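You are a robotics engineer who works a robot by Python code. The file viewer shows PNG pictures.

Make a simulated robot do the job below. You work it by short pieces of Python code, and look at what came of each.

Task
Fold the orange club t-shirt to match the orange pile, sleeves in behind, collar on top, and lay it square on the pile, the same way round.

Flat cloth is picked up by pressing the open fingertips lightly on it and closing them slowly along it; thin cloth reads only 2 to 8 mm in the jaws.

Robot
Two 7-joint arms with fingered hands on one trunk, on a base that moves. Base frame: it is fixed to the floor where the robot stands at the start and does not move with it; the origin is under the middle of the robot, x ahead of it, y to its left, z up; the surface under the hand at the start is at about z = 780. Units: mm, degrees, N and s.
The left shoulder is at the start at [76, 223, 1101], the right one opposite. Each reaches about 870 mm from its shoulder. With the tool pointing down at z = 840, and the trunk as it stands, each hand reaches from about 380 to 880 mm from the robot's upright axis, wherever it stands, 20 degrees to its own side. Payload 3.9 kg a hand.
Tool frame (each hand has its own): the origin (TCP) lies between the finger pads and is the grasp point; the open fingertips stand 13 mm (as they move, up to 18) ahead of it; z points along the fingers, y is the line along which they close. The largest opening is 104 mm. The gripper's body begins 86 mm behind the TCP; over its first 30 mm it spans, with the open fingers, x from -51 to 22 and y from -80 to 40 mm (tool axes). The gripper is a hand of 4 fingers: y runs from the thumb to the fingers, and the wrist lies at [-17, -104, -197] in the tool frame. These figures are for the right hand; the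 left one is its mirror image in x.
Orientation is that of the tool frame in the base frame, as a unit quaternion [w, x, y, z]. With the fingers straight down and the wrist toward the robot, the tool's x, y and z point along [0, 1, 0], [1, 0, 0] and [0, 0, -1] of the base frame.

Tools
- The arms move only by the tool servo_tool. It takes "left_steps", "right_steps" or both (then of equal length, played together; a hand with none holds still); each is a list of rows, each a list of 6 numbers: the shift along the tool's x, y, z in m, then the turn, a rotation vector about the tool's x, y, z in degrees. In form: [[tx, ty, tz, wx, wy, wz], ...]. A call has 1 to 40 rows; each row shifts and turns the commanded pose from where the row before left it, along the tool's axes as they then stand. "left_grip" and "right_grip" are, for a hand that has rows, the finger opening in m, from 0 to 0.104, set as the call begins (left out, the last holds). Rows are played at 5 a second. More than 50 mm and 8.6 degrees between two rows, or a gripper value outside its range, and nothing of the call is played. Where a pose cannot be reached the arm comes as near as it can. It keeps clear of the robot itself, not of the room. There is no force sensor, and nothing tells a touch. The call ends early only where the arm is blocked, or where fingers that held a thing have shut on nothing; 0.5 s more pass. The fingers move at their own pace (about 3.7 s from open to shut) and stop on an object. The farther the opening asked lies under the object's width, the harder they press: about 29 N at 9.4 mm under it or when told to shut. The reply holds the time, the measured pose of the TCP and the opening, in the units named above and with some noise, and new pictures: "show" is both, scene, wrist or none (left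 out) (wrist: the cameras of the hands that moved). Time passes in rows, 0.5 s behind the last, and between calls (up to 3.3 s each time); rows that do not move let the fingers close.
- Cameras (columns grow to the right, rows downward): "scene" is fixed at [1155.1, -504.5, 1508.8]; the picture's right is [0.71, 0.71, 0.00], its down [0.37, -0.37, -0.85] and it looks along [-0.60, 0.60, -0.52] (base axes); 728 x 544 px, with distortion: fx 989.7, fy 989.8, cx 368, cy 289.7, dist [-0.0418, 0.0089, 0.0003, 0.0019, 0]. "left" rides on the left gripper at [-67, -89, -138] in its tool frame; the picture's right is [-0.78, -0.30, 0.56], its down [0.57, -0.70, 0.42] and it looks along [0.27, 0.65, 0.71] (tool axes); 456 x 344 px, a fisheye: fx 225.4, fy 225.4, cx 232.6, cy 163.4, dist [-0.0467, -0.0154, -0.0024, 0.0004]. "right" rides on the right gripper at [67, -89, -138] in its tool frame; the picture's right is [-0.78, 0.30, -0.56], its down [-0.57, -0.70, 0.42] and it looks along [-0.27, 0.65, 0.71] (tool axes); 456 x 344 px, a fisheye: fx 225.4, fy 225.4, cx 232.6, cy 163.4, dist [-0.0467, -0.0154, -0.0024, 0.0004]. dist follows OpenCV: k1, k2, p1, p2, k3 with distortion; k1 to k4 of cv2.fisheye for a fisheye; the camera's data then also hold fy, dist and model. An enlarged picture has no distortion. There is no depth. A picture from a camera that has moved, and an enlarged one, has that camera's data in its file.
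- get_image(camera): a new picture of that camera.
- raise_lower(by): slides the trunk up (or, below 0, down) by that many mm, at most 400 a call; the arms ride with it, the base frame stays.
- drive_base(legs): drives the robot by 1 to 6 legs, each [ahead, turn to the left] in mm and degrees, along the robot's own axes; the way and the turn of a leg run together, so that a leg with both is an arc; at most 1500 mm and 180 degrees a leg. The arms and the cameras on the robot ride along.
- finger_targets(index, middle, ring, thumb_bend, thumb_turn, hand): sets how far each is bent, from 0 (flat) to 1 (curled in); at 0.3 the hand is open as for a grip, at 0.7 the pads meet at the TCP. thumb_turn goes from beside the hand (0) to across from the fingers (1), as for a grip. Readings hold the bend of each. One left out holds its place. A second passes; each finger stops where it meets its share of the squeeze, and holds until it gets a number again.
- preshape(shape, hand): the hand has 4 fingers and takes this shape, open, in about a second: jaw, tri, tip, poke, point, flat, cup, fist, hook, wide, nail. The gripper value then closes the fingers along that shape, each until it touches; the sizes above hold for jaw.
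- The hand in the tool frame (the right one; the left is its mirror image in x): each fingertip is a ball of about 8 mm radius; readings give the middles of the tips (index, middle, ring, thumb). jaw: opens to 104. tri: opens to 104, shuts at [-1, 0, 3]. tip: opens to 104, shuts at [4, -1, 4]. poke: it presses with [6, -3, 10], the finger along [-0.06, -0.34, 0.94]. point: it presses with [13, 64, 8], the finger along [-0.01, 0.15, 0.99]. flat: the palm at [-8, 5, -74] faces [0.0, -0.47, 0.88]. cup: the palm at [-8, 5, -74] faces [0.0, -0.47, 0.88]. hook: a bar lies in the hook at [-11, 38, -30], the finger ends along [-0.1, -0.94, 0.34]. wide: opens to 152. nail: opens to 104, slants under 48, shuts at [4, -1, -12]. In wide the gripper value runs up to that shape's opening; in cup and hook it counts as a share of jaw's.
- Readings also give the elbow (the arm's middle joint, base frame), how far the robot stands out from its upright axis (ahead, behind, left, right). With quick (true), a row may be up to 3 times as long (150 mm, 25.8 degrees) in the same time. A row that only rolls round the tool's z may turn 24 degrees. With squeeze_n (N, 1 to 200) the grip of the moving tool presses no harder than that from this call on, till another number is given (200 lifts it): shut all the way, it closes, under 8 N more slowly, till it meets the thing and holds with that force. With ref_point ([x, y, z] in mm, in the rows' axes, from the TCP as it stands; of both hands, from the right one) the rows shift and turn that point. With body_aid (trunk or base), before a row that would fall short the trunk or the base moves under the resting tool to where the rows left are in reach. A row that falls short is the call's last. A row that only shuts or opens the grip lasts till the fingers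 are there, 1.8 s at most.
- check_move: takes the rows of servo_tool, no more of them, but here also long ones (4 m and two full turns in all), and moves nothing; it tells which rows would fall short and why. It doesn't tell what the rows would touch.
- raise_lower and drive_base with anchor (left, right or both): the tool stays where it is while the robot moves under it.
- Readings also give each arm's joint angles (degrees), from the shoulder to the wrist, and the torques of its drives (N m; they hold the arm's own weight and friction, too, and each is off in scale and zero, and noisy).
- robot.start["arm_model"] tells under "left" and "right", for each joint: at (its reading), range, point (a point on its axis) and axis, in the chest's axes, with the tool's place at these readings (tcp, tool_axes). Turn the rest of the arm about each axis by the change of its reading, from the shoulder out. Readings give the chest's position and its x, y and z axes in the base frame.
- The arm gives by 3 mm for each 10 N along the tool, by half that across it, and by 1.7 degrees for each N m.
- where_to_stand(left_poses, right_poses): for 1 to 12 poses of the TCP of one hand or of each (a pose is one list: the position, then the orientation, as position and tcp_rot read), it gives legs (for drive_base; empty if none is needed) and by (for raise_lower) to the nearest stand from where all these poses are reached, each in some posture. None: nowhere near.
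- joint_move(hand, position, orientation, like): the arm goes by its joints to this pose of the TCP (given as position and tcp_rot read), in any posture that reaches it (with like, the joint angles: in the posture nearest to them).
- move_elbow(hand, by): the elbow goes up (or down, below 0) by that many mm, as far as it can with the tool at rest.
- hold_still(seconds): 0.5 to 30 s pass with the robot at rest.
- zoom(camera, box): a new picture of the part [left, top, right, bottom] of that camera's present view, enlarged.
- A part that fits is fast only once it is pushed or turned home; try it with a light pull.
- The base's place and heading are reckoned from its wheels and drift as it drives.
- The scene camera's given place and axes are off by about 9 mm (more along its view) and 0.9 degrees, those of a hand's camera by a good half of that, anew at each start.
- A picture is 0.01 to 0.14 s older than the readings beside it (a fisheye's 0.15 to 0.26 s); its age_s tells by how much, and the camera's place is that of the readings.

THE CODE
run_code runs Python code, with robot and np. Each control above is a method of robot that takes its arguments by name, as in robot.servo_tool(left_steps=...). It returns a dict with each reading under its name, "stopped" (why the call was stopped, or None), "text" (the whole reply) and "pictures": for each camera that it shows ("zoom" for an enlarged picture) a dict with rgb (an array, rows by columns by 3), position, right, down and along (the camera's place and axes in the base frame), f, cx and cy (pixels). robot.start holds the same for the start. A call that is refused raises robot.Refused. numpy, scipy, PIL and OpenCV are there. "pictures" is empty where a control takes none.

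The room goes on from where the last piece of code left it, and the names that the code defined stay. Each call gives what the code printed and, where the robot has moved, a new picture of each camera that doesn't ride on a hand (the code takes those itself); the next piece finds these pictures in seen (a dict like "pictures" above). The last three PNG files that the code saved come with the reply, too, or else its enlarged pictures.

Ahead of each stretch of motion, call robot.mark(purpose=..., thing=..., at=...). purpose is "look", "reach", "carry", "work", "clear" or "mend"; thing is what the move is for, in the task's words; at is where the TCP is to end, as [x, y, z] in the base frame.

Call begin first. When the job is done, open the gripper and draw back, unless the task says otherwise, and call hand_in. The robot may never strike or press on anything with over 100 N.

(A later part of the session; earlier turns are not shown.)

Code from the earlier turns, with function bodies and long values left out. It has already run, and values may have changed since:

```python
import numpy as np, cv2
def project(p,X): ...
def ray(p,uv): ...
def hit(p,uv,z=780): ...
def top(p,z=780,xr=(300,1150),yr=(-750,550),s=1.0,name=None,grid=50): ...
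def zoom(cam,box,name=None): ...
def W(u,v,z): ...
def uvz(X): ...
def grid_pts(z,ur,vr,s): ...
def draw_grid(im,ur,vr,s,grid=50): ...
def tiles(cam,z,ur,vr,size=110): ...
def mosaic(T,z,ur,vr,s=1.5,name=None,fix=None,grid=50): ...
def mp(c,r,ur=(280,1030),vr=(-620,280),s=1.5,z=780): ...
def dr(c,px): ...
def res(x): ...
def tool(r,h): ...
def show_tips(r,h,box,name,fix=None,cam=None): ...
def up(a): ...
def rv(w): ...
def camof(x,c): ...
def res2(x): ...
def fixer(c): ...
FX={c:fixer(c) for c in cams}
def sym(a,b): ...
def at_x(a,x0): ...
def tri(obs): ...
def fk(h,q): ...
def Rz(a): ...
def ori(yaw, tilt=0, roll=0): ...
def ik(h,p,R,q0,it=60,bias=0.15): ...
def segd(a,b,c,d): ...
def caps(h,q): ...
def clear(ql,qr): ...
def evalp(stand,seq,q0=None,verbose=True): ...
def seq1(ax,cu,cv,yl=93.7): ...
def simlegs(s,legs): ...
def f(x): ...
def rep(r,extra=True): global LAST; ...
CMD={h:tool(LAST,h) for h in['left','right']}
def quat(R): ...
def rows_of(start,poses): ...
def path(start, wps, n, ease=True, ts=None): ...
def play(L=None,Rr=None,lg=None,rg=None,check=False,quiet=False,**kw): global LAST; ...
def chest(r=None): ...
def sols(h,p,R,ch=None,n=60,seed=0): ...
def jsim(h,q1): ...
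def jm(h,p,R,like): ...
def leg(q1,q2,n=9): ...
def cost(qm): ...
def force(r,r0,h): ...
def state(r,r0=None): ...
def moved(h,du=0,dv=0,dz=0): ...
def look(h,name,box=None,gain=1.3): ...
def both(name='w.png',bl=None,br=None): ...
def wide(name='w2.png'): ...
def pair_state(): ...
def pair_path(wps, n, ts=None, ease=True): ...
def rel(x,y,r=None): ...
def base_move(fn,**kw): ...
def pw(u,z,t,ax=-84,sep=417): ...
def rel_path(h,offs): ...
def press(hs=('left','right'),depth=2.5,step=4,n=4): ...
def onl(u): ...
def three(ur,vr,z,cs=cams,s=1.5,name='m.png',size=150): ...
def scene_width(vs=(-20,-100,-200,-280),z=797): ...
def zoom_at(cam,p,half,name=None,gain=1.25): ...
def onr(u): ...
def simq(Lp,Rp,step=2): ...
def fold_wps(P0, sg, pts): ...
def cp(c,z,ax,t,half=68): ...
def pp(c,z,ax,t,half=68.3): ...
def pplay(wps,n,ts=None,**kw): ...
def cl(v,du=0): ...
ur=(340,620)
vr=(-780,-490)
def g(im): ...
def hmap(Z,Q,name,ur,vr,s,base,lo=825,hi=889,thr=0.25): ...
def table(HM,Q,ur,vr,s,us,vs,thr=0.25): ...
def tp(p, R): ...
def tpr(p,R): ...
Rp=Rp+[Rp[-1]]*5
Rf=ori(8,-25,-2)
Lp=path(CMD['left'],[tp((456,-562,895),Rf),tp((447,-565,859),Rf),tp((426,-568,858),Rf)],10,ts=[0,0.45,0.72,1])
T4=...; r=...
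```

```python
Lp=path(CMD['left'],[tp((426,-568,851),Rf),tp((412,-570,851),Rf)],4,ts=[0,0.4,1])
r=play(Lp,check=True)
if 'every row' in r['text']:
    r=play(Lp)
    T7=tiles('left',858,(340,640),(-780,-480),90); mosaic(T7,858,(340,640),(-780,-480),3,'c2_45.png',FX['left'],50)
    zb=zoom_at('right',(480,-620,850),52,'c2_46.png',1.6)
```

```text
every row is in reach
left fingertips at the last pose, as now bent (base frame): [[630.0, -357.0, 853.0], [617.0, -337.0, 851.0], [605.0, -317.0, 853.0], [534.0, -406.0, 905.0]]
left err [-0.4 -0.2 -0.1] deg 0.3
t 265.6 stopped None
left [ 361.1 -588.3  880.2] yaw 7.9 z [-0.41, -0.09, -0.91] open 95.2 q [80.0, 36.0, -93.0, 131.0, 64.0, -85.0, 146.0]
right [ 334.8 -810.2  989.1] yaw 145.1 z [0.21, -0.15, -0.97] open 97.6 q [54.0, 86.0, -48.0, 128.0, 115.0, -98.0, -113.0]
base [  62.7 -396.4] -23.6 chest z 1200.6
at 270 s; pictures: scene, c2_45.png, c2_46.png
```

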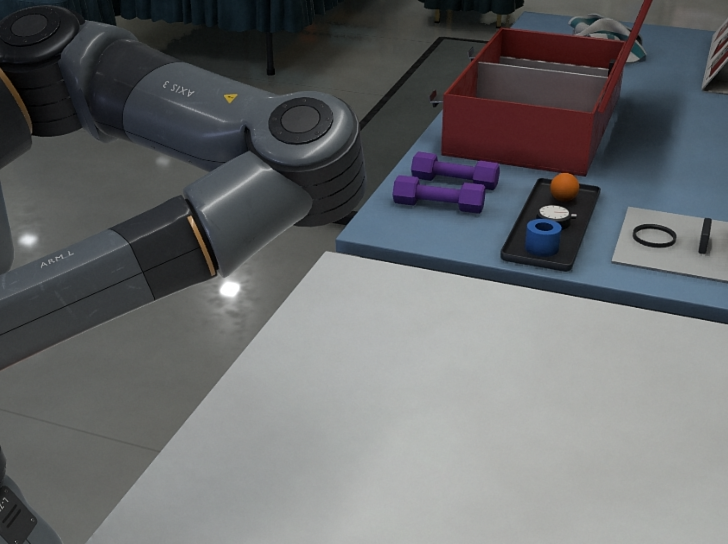

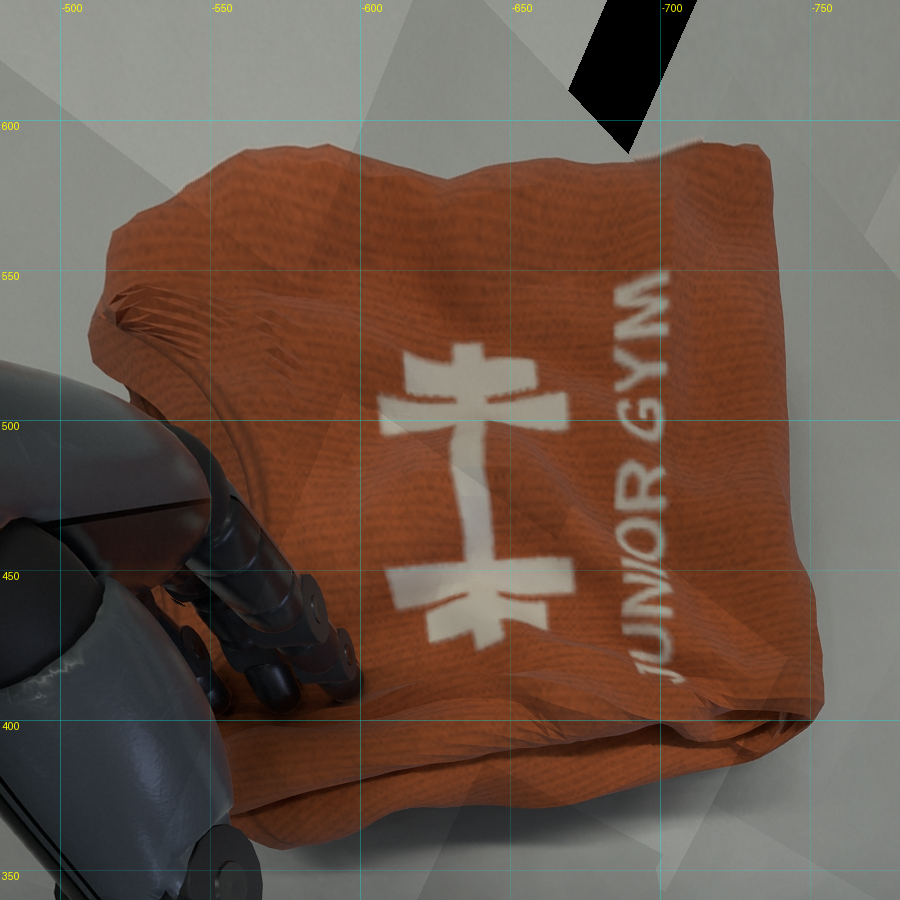

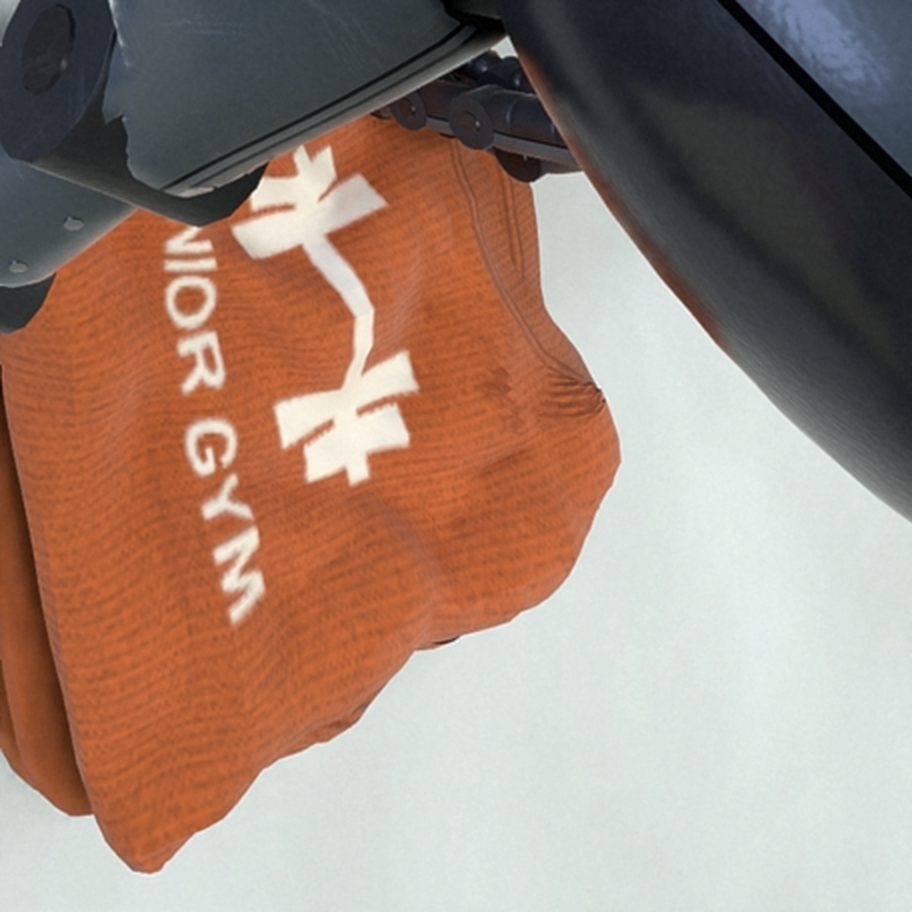

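```python
robot.mark(purpose='clear',thing='orange club t-shirt',at=W(515,-510,1010).round().tolist())
Lp=path(CMD['left'],[tp((415,-568,895),Rf),((515,-510,1010),ori(4,-25,-2))],8,ts=[0,0.3,1])
r=play(Lp)
T8=tiles('left',858,(340,640),(-780,-480),70); mosaic(T8,858,(340,640),(-780,-480),3,'c2_47.png',FX['left'],50)
zb=zoom_at('right',(480,-620,850),52,'c2_48.png',1.6)
T9=tiles('right',858,(340,640),(-780,-480),60)
print(uvz(T8[0]['position']),uvz(T9[0]['position']))
def stereo(TA,ca,TB,cb,ur,vr,s=2.0,zs=np.arange(815,900,2.0),sig=9):
    def gg(im):
        x=im.astype(np.float32)[...,0]+im.astype(np.float32)[...,1]
        return np.clip(cv2.GaussianBlur(x,(0,0),1.2)-cv2.GaussianBlur(x,(0,0),5),-8,8)
    bl=lambda x: cv2.GaussianBlur(x,(0,0),sig); sc=[]
    for z in zs:
        A=gg(mosaic(TA,z,ur,vr,s,None,FX[ca])); B=gg(mosaic(TB,z,ur,vr,s,None,FX[cb]))
        sc.append(bl(A*B)/np.sqrt(bl(A*A)*bl(B*B)+1e-3))
    sc=np.array(sc); return zs[sc.argmax(0)],sc.max(0)
HM,Q=stereo(T8,'left',T7,'left',ur,vr)
hmap(HM,Q,'c2_49.png',ur,vr,2.0,mosaic(T8,860,ur,vr,2.0,None,FX['left']))
table(HM,Q,ur,vr,2.0,np.arange(600,360,-15),np.arange(-520,-770,-20))
```

```text
left err [-0.7 -0.1  0. ] deg 0.1
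t 272.5 stopped None
left [ 514.3 -510.1 1010. ] yaw 4.1 z [-0.42, -0.06, -0.91] open 96.2 q [84.0, 68.0, -77.0, 132.0, 84.0, -84.0, 112.0]
right [ 334.7 -810.1  989. ] yaw 145.1 z [0.21, -0.15, -0.97] open 97.6 q [54.0, 86.0, -48.0, 128.0, 115.0, -98.0, -113.0]
base [  62.7 -396.4] -23.6 chest z 1200.9
[ 497.4 -573.3 1175.2] [ 338.3 -894.6 1144.9]
     -520 -540 -560 -580 -600 -620 -640 -660 -680 -700 -720 -740 -760
600   851  829  855  855    .  857    .  853  853  893  857  857    .
585     .  859  869  869  861  857  855  853  853  857  859  815  865
570   859  857  867  815  851  869  871  837  849    .    .    .    .
555   837  861  829    .    .    .    .  853    .  857  849    .    .
540     .  871  817    .    .    .  847  891  893  867    .  817  873
525   825  877    .    .    .  815  847  837  877  847    .  837    .
510     .    .    .  819    .  851  869  855  877  875  861    .  861
495     .  817  857    .    .  855  871  857  881  879    .  825  865
480     .    .  855  873  867    .  881  849  865  885  895  889  859
465     .    .    .  867  849  857  883  851  877  885    .  897  827
450     .    .  877    .    .  857  853  851  891  893    .    .  815
435     .    .    .    .    .  827  873  895  879  887    .  899  875
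420     .    .  893    .    .  819  847  897  867  897  881    .  871
405     .  833  831  863    .  827  847  861  863  889  895  899  871
390   891  875  833  897  897  889  893  865  863  859  849  843  861
375     .    .    .  871  899  861  823  821  899  815  899    .    .
at 280 s; pictures: scene, c2_47.png, c2_48.png, c2_49.png
```

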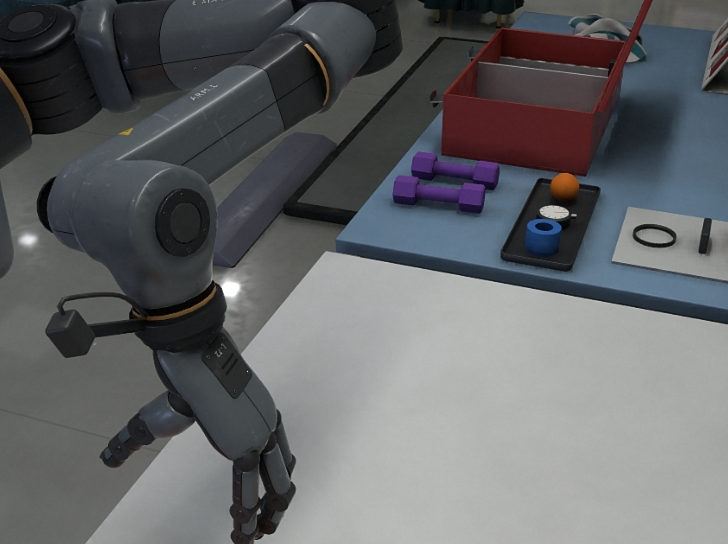

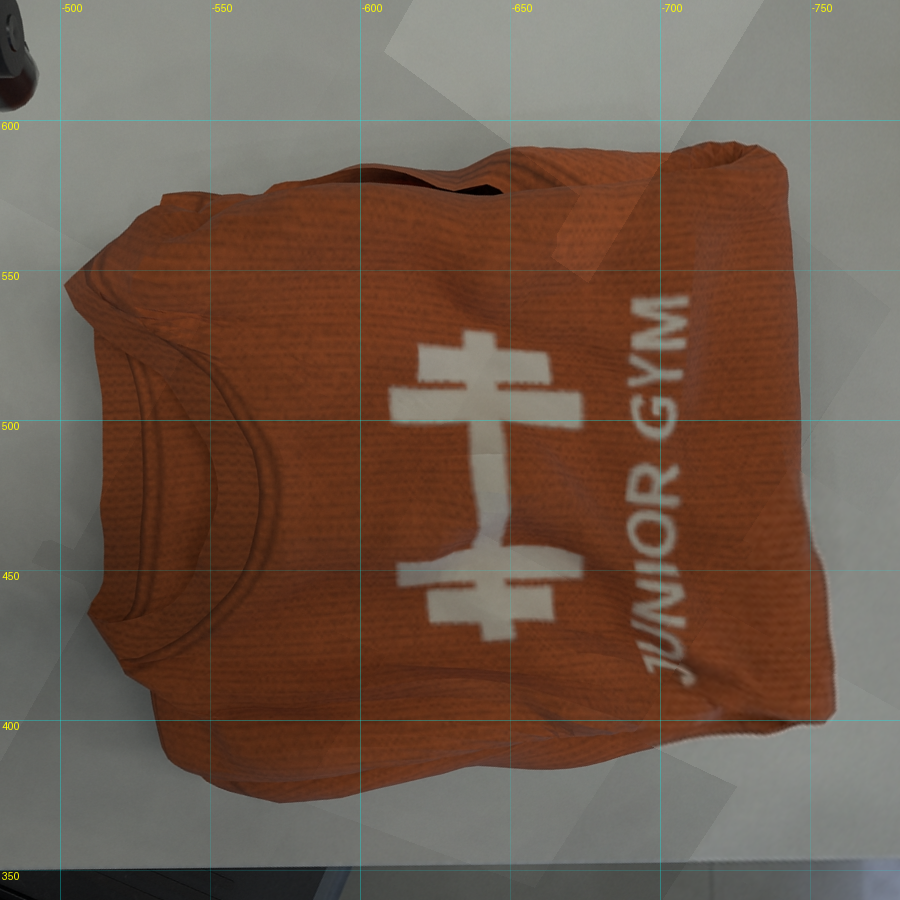

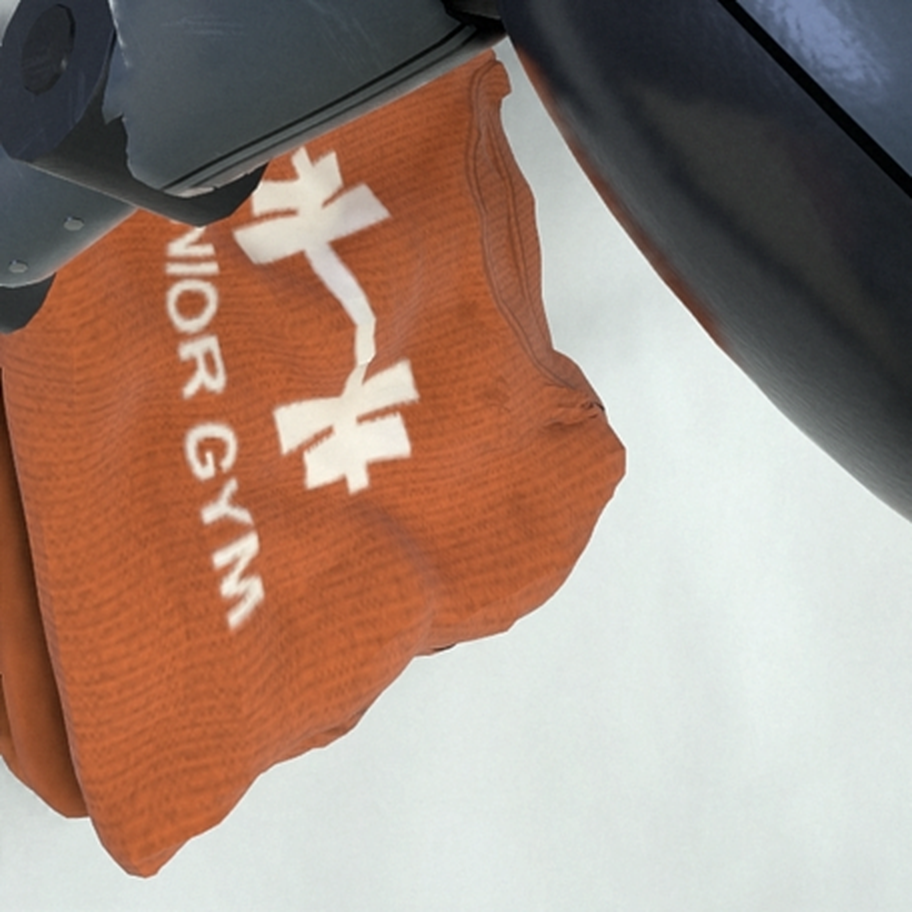

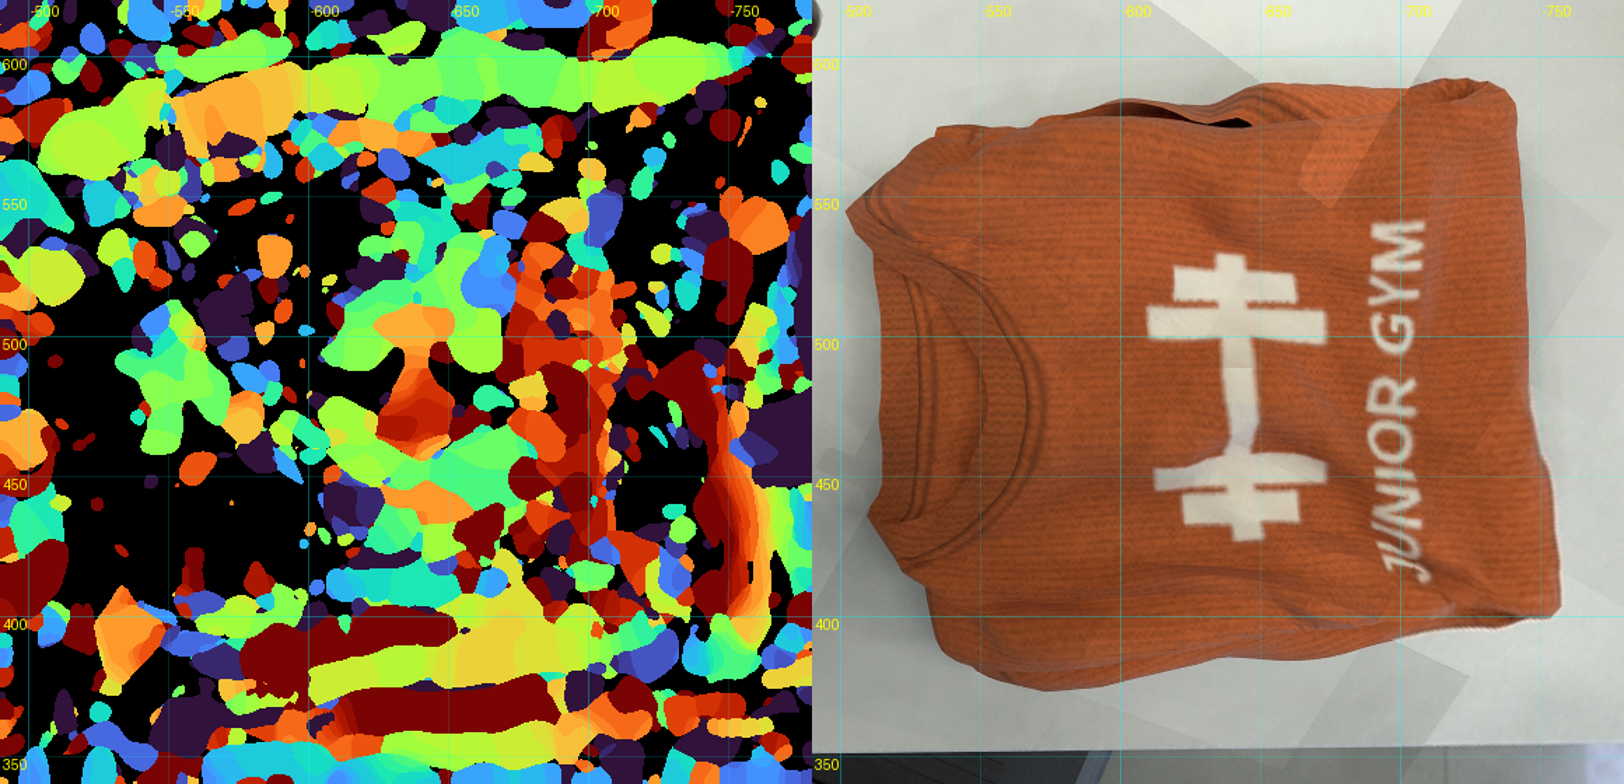

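```python
ur2=(340,640); vr2=(-790,-470); s2=3
M=mosaic(T8,858,ur2,vr2,s2,None,FX['left']).astype(int)
mk=((M[...,0]-M[...,2])>25).astype(np.uint8); mk=cv2.morphologyEx(mk,cv2.MORPH_CLOSE,np.ones((9,9),np.uint8))
c=max(cv2.findContours(mk,cv2.RETR_EXTERNAL,cv2.CHAIN_APPROX_NONE)[0],key=cv2.contourArea)[:,0]
P=np.c_[ur2[1]-c[:,1]/s2, vr2[1]-c[:,0]/s2].astype(np.float32)
rect=cv2.minAreaRect(P); mo=cv2.moments(P[:,None]); print('rect',rect,'area',abs(mo['m00']),'centroid',mo['m10']/mo['m00'],mo['m01']/mo['m00'],'pile area',195*241)
a_=np.radians(6.3); Rp_=np.array([[np.cos(a_),np.sin(a_)],[-np.sin(a_),np.cos(a_)]]); Pq=(P-[480,-634])@Rp_.T
for y in (90,60,30,0,-30,-60,-90):
    q=Pq[abs(Pq[:,1]-y)<1.5]; print(y,q[:,0].min().round(),q[:,0].max().round())
print('length',Pq[:,1].min(),Pq[:,1].max())
mosaic(T9,835,(340,640),(-800,-480),2.8,'c2_50.png',FX['right'],50)
zc=zoom_at('right',(490,-755,825),48,'c2_51.png',1.6)
zl=zoom_at('left',(480,-635,855),88,'c2_52.png',1.5)
```

```text
rect ((483.3646240234375, -628.3583984375), (210.4893341064453, 246.2159881591797), 5.5429840087890625) area 46563.66646320559 centroid 484.2862027515205 -632.7832419140901 pile area 46995
90 -94.0 106.0
60 -100.0 103.0
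30 -98.0 107.0
0 -96.0 104.0
-30 -99.0 109.0
-60 -95.0 104.0
-90 -95.0 103.0
length -119.01829319898147 128.81525378144357
at 283 s; pictures: c2_50.png, c2_51.png, c2_52.png
```

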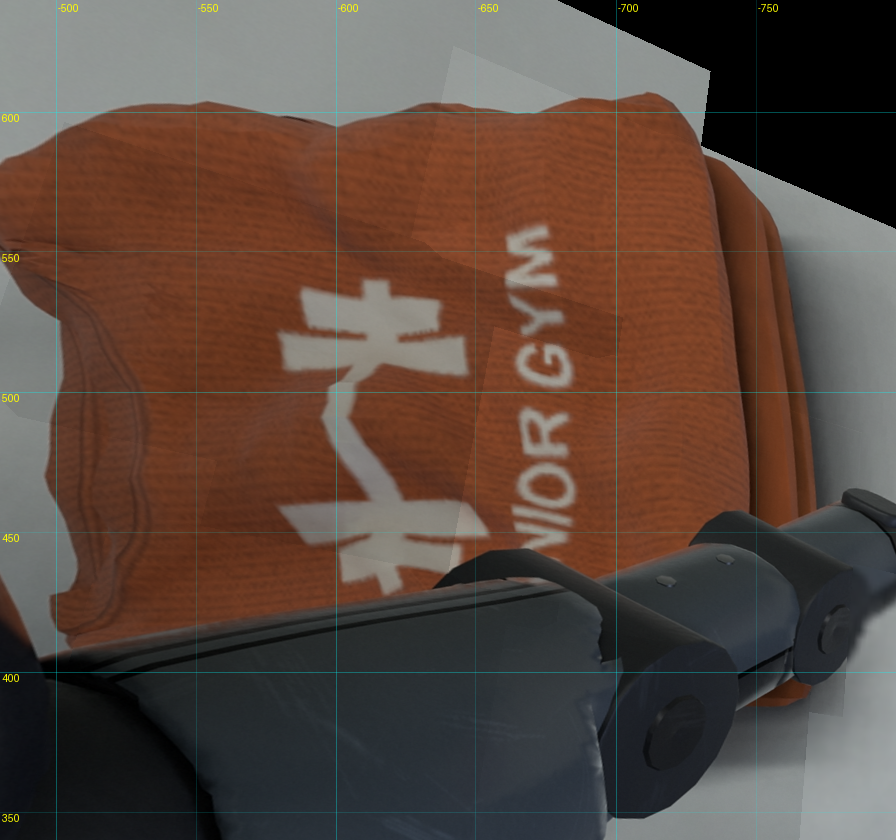

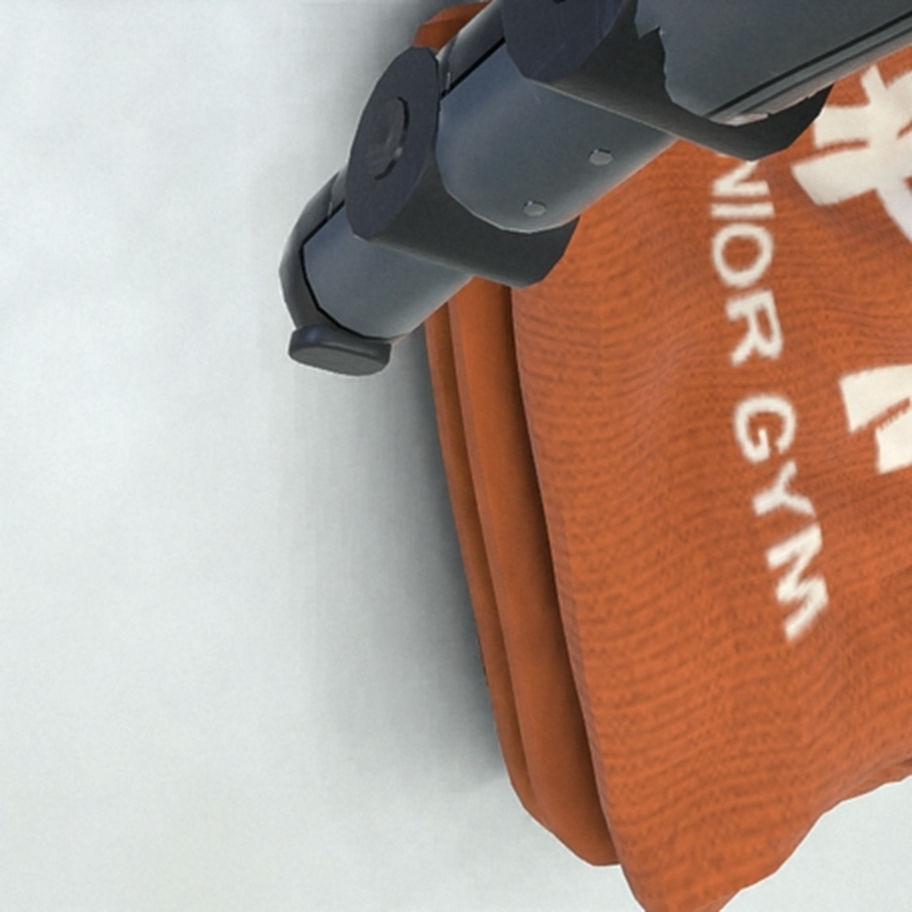

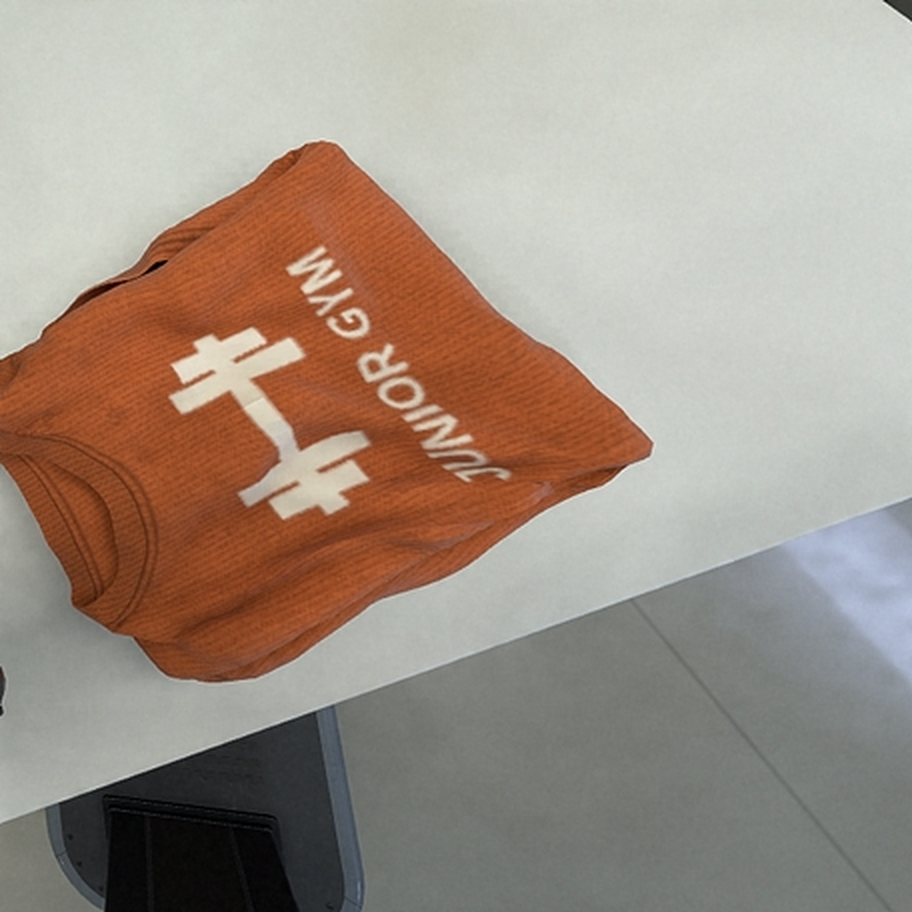

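Request:
hand_in()

```text
Handed in.
```

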